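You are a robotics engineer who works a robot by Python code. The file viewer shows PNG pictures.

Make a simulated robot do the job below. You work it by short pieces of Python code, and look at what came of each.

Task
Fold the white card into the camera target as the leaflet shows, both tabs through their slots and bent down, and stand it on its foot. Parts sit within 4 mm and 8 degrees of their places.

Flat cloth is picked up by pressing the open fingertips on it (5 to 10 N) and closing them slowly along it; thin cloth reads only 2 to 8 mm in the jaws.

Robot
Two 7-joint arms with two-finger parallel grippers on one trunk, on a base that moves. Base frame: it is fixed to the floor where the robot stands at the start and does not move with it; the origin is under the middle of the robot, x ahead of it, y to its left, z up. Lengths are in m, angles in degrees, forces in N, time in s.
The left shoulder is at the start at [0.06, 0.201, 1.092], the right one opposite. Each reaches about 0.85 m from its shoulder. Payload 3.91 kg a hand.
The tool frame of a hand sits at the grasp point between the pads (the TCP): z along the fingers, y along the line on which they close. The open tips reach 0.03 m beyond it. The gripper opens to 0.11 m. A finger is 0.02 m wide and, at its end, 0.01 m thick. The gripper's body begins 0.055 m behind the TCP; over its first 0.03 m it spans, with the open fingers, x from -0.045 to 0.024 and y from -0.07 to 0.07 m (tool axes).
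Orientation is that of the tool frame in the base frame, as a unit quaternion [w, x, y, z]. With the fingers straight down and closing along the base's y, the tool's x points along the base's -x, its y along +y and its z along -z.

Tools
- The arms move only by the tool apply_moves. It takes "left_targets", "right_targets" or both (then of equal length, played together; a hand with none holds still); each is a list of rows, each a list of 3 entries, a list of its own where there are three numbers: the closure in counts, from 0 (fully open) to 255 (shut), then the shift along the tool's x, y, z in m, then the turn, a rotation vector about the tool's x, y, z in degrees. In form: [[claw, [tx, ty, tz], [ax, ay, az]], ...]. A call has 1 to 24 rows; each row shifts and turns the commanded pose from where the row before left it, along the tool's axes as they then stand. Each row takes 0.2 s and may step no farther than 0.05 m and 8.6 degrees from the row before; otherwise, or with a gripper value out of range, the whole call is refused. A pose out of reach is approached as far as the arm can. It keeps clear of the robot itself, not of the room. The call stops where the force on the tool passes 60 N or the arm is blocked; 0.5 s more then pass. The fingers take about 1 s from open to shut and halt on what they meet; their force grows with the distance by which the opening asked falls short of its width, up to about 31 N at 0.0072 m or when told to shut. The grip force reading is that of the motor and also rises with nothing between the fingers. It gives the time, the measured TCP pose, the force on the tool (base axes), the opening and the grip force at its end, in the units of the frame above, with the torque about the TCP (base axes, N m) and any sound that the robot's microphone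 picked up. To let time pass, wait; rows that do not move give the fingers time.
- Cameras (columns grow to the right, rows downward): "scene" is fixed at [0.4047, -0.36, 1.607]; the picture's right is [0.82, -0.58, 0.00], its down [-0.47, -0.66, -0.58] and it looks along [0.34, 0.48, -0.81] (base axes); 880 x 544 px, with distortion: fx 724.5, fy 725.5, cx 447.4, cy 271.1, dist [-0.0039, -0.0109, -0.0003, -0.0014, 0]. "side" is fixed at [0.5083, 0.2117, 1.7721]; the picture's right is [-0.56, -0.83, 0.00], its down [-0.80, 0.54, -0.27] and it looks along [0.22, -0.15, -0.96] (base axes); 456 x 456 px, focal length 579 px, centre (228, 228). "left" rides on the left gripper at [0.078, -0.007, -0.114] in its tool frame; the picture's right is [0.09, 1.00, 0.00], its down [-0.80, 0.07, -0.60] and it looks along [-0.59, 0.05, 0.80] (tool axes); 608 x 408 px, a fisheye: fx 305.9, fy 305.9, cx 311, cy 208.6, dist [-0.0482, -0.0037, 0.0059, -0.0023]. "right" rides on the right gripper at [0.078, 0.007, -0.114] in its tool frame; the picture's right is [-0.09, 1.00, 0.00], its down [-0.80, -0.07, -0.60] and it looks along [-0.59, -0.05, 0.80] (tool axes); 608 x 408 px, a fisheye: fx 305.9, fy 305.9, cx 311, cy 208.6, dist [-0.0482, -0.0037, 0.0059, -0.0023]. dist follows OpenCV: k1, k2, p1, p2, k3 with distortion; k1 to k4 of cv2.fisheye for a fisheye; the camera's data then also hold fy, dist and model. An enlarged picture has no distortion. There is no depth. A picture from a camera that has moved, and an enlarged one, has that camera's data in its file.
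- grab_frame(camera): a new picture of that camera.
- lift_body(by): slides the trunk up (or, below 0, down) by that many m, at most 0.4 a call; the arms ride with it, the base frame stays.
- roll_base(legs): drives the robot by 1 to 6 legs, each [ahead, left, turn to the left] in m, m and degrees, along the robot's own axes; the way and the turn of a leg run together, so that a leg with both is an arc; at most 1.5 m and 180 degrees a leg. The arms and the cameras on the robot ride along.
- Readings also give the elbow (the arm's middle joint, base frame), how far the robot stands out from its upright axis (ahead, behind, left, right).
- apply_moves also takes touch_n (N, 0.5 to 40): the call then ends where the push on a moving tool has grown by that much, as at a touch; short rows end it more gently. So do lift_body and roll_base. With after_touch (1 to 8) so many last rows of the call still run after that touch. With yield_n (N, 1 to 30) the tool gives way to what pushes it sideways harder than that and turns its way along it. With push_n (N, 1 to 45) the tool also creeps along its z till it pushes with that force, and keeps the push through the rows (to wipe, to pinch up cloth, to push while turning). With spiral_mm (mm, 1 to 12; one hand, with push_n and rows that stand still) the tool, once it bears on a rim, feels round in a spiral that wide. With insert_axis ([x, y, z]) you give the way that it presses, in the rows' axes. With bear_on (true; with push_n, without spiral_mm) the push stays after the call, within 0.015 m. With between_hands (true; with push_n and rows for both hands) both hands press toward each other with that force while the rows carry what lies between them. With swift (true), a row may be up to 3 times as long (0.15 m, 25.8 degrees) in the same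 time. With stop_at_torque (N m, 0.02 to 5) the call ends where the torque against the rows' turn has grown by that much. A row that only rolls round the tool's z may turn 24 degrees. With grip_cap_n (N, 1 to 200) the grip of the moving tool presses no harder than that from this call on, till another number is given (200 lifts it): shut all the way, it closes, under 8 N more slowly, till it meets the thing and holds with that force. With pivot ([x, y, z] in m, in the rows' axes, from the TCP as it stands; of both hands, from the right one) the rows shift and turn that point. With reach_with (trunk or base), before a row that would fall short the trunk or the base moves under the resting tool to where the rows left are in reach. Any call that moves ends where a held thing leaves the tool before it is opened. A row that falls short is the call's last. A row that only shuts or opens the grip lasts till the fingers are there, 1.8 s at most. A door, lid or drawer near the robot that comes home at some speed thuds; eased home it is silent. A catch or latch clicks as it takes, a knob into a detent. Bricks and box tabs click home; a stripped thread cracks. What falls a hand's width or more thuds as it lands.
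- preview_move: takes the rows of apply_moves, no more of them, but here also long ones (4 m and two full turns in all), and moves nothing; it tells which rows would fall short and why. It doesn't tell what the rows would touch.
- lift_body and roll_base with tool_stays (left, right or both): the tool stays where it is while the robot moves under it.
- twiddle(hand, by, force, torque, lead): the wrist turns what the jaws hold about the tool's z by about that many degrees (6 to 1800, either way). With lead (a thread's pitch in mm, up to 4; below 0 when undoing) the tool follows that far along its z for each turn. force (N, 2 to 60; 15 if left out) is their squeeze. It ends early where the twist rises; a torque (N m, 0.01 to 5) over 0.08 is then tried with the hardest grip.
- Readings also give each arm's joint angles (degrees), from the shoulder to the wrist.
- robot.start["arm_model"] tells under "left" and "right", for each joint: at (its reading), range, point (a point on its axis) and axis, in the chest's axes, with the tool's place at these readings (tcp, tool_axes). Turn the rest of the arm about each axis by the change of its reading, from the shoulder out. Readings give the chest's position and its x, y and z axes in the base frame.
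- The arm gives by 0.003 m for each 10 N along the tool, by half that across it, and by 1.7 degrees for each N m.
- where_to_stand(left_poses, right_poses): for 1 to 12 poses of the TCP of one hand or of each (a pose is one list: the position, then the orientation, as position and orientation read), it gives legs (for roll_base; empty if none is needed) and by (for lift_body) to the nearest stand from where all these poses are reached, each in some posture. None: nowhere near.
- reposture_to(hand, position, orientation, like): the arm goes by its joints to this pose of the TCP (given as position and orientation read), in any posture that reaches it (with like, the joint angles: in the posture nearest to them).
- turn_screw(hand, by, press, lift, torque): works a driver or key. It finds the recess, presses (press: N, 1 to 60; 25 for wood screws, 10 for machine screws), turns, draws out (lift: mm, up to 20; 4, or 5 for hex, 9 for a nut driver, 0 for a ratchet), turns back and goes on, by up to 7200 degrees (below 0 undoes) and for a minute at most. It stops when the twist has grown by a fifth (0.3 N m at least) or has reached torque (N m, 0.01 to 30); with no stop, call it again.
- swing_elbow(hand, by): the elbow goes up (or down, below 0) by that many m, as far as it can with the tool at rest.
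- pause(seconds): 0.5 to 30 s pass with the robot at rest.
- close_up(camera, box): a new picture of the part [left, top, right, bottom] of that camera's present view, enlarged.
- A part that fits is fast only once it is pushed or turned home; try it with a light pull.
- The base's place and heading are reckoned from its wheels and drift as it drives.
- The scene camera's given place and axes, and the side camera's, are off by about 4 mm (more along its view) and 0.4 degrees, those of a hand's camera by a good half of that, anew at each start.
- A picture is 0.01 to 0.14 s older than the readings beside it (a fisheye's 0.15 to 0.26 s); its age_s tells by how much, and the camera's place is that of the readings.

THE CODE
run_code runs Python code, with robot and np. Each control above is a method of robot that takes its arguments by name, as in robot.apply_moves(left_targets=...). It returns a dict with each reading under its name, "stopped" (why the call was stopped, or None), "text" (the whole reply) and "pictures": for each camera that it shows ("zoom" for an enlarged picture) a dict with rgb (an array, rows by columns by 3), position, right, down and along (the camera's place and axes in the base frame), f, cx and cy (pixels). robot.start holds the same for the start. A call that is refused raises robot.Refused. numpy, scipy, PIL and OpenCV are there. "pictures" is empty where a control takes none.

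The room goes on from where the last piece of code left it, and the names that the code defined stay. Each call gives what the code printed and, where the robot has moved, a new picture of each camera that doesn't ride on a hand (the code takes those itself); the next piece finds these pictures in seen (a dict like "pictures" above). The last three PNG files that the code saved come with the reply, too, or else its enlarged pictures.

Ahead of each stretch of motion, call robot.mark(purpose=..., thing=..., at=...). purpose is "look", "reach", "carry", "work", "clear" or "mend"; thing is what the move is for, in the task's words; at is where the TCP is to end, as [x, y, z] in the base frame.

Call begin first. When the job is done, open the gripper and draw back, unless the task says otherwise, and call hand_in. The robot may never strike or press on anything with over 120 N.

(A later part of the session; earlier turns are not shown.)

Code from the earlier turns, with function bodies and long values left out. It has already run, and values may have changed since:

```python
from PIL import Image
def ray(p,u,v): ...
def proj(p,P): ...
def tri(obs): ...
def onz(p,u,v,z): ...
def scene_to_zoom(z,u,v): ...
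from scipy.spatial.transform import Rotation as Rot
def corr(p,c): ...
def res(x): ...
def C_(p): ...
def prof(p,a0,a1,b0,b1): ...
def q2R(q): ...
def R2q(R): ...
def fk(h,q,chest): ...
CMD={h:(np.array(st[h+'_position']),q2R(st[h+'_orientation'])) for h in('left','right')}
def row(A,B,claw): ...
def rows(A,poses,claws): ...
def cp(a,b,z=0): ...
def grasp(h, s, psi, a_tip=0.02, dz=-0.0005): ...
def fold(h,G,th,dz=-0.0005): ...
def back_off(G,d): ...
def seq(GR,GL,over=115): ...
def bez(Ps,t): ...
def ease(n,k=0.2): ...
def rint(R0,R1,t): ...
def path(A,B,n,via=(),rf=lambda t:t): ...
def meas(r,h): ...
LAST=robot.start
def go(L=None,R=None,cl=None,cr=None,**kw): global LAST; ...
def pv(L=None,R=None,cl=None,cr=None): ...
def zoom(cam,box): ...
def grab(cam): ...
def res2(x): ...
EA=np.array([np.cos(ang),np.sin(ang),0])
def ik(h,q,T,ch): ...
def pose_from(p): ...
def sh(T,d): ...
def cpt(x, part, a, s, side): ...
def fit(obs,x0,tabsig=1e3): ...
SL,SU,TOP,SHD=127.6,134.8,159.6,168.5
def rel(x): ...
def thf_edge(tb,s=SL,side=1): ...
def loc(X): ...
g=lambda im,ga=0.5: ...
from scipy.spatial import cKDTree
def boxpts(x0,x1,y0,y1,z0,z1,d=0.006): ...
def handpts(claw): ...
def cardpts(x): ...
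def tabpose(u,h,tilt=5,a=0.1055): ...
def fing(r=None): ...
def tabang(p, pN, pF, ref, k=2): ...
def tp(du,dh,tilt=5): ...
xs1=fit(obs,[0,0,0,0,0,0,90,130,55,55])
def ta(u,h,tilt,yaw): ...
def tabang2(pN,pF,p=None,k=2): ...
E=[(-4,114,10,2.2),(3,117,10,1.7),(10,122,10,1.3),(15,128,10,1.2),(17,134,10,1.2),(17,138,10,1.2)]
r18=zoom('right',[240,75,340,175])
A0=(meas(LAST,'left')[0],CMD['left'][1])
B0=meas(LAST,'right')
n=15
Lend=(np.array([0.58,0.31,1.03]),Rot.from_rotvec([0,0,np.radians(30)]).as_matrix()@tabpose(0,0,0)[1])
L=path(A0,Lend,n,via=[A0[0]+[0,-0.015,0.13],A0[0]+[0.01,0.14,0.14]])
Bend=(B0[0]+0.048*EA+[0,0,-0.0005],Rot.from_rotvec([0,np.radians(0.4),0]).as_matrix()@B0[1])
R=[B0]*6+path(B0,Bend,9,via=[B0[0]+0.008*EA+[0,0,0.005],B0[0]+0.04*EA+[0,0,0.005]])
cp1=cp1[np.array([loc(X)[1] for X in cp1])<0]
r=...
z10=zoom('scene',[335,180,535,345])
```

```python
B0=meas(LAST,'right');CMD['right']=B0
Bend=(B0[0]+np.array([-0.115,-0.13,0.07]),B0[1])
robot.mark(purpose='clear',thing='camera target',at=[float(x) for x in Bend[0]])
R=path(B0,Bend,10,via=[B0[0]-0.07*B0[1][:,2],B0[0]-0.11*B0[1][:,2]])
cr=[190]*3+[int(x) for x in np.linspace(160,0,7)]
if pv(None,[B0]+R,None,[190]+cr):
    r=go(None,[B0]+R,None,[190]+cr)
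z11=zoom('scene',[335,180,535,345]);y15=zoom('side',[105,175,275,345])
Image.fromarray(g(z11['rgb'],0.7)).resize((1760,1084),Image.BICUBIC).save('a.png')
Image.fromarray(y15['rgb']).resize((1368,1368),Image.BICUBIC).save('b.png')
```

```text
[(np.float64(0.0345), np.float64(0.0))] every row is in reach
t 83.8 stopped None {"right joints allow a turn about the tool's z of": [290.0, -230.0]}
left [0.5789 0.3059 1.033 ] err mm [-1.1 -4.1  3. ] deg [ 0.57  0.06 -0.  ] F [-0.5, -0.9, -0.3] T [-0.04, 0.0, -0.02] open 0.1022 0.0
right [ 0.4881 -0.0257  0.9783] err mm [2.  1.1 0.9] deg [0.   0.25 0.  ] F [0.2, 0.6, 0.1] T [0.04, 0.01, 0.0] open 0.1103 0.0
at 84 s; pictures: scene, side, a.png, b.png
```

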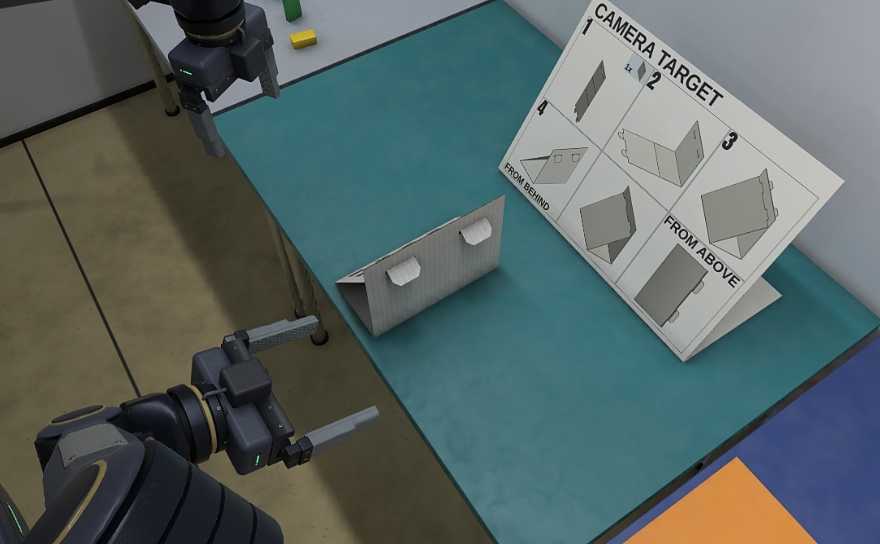

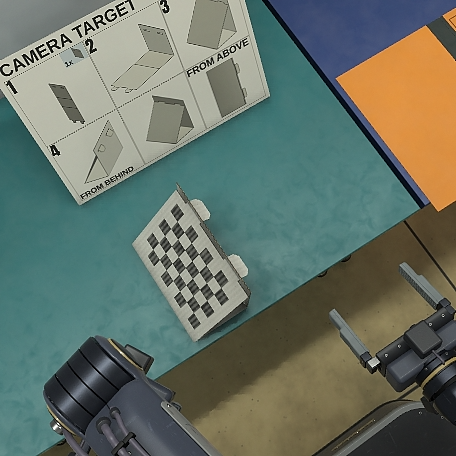

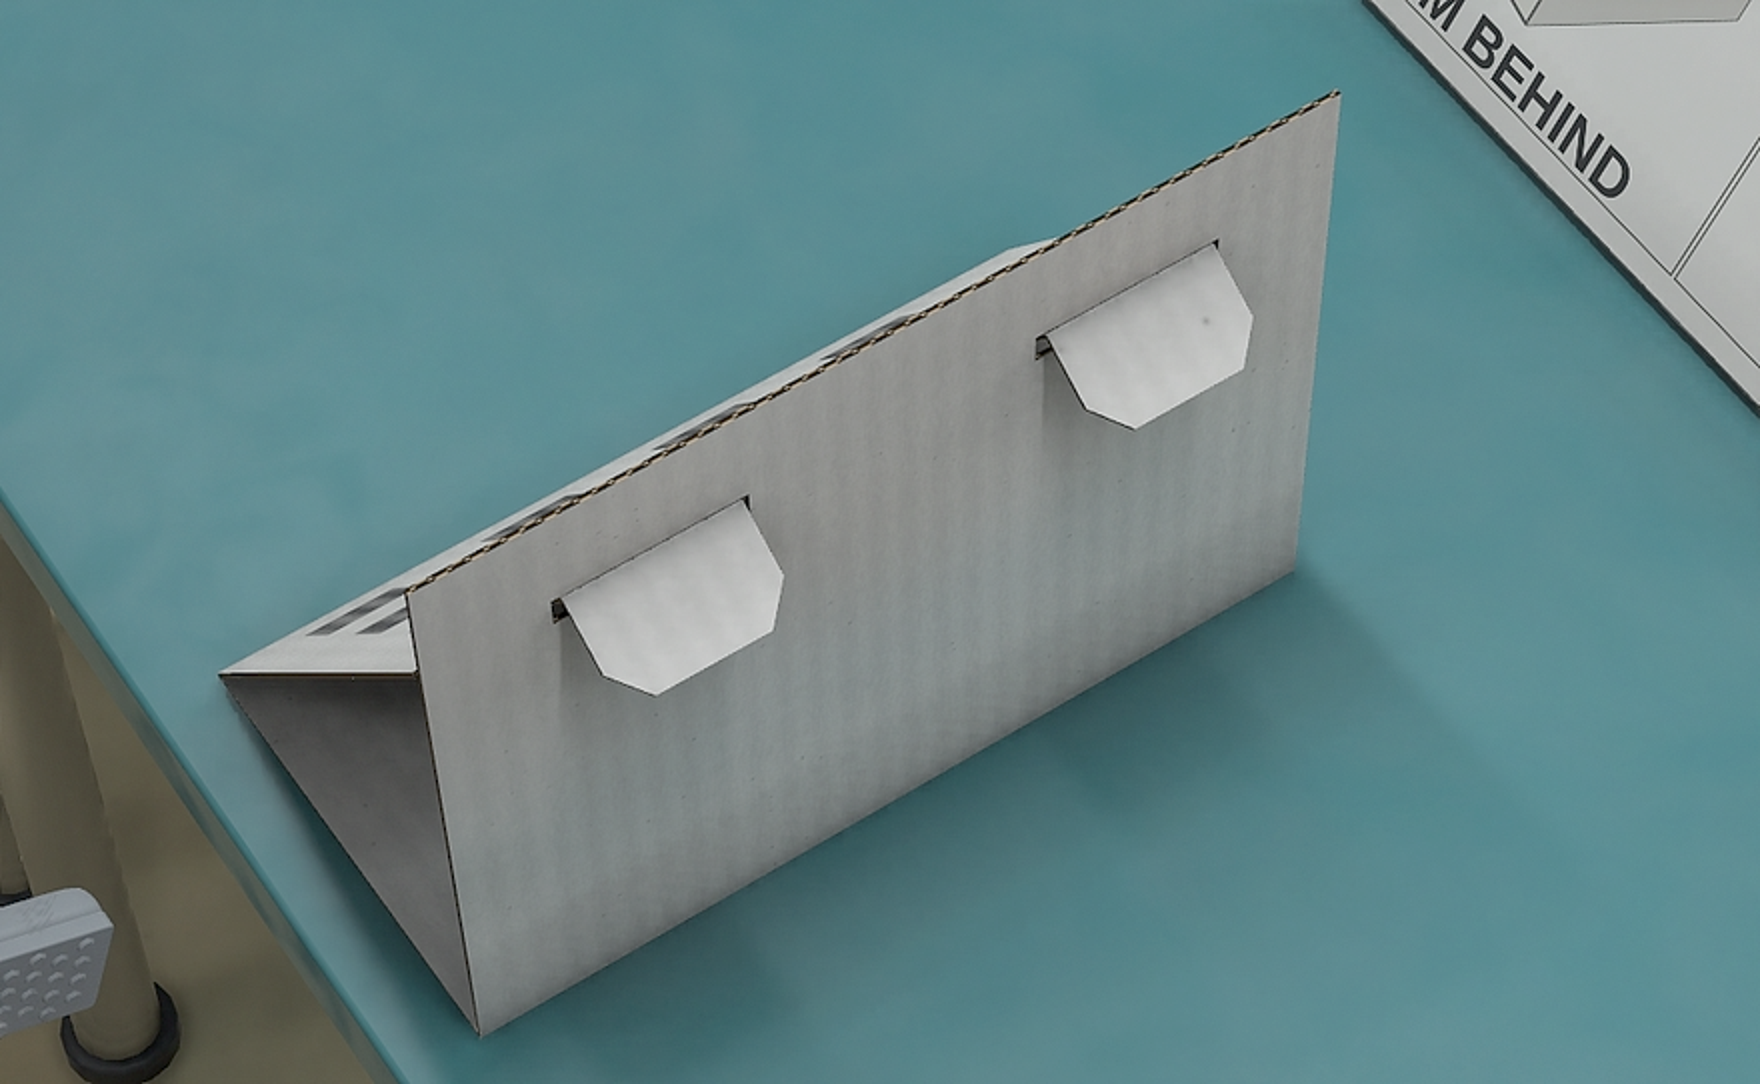

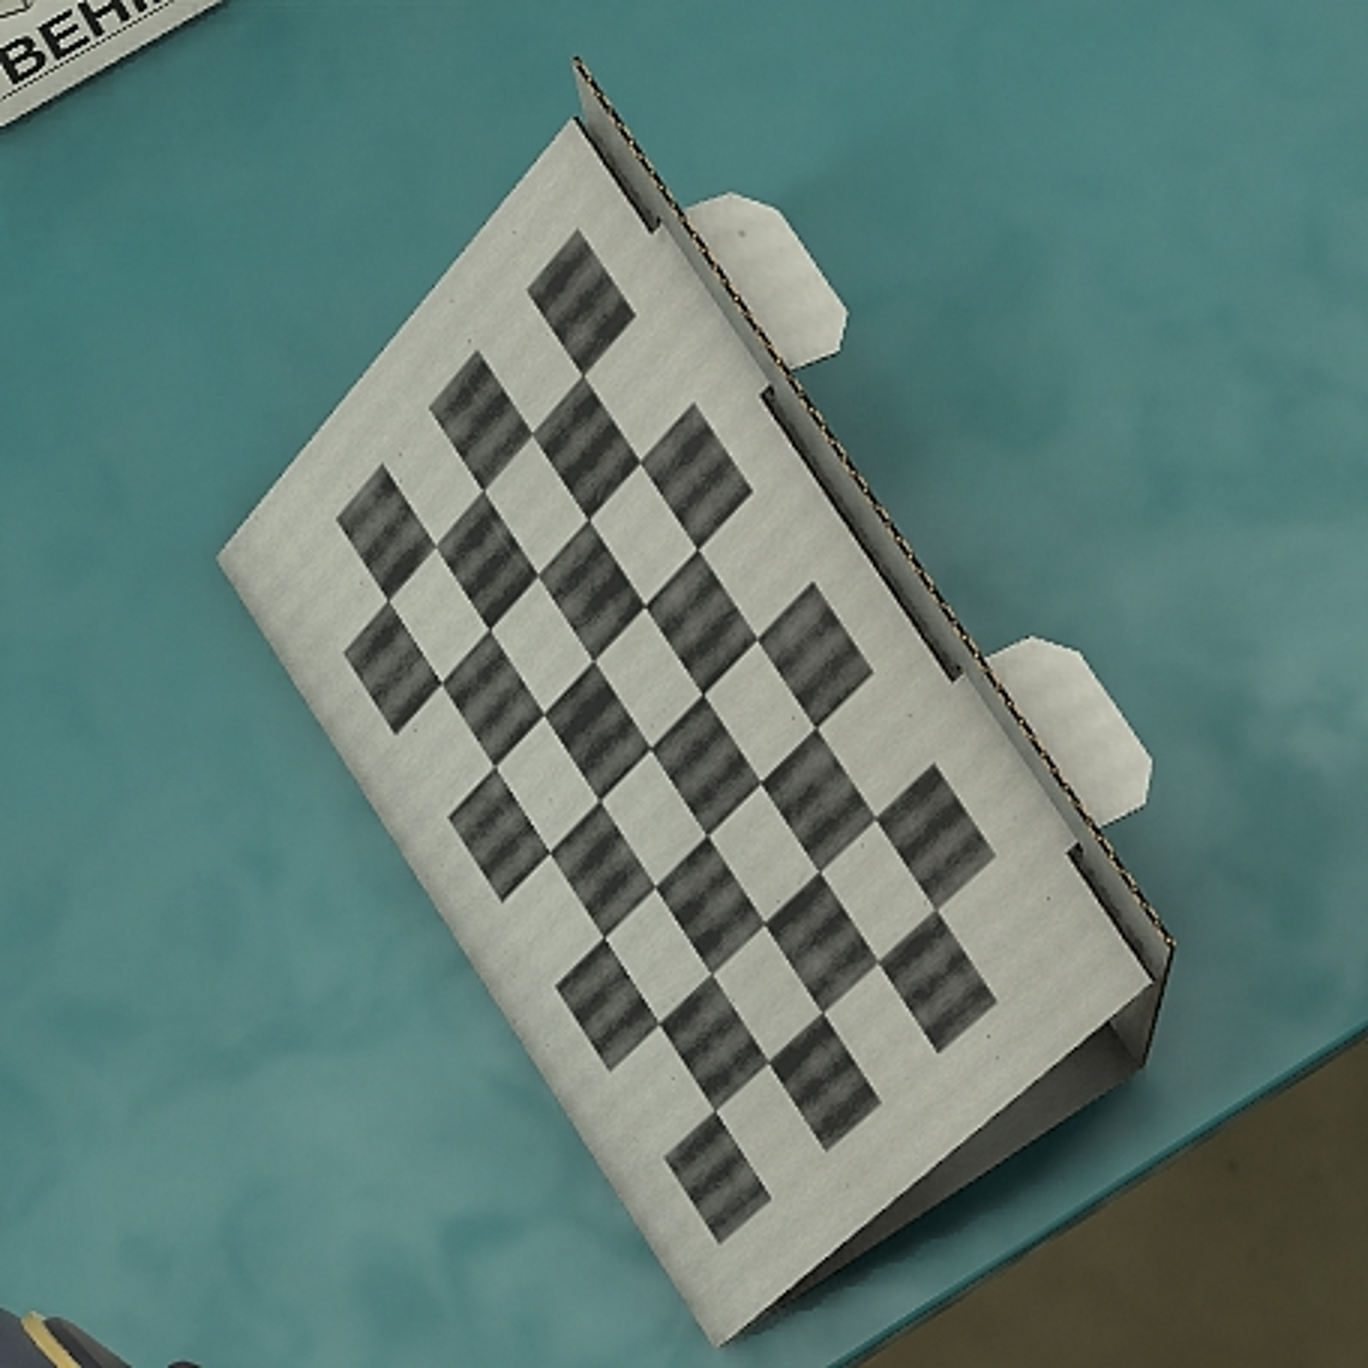

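```python
obs=[(z11,u/2,v/2,*m) for u,v,*m in [(1341,94,'b',210,TOP,-1),(409,596,'b',0,TOP,-1),(551,602,'b',28,SU,-1),(554,625,'b',28,SL,-1),(749,494,'b',72,SU,-1),(1035,339,'b',138,SU,-1),(1219,238,'b',182,SU,-1),(1295,570,'b',210,0,-1),(483,1036,'b',0,0,-1),(656,694,'t',37,24,-1),(774,630,'t',63,24,-1),(1135,429,'t',147,24,-1),(1245,368,'t',173,24,-1),(219,673,'f',0,0,-1),(414,672,'f',0,SHD,-1)]]
obs+=[(y15,u/3,v/3,*m) for u,v,*m in [(572,60,'b',210,TOP,1),(1170,946,'b',0,TOP,1),(573,119,'f',210,SHD,-1),(653,233,'f',180,SHD,-1),(760,393,'f',140,SHD,-1),(952,680,'f',70,SHD,-1),(1067,853,'f',30,SHD,-1),(1153,985,'f',0,SHD,-1),(216,559,'f',210,0,-1),(719,1347,'f',0,0,-1),(780,211,'t',173,24,-1),(849,313,'t',147,24,-1),(1079,652,'t',63,24,-1),(1153,761,'t',37,24,-1)]]
xf=fit(obs,[48,0,0,0,0,0,90,130,85,85])
xn=xf.copy();xn[6:10]=[90,130,110,110]
for nm,m in(('back top',('b',105,TOP,0)),('face shoulder',('f',105,SHD,0)),('tab crease',('t',50,0,0)),('tab middle',('t',50,12,0))):
    print(nm,round(np.linalg.norm(cpt(xf,*m)-cpt(xn,*m))*1000,1),'mm off')
```

```text
x [ 48.63   5.07   0.17   0.06  -0.15   0.86  89.75 129.72  84.68  84.08] 
sd [0.35 0.45 0.54 0.36 0.12 0.1  0.41 0.3  2.22 2.  ] cam [-0.  0.  0.  0. -0.  0. -0. -0.  0.] 
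res [-0. -0.  0. -0.  0.  0.  0. -0.  0.  0.  0. -0. -0.  0. -0.  0.  0.  1.  0.  0. -0.  0.  0. -0. -1.  0.  0. -0. -0. -0.  0. -0.  0.  1.  0. -0. -0.  1.  0.
  1.  0.  1. -0. -0. -0. -1.  0. -0. -1.  0. -0. -0.  0. -0.  0.  0. -0. -0.]
back top 0.7 mm off
face shoulder 0.8 mm off
tab crease 0.8 mm off
tab middle 5.3 mm off
at 84 s; pictures: none, as the robot has not moved
```

Request:
hand_in()

```text
Handed in.
```

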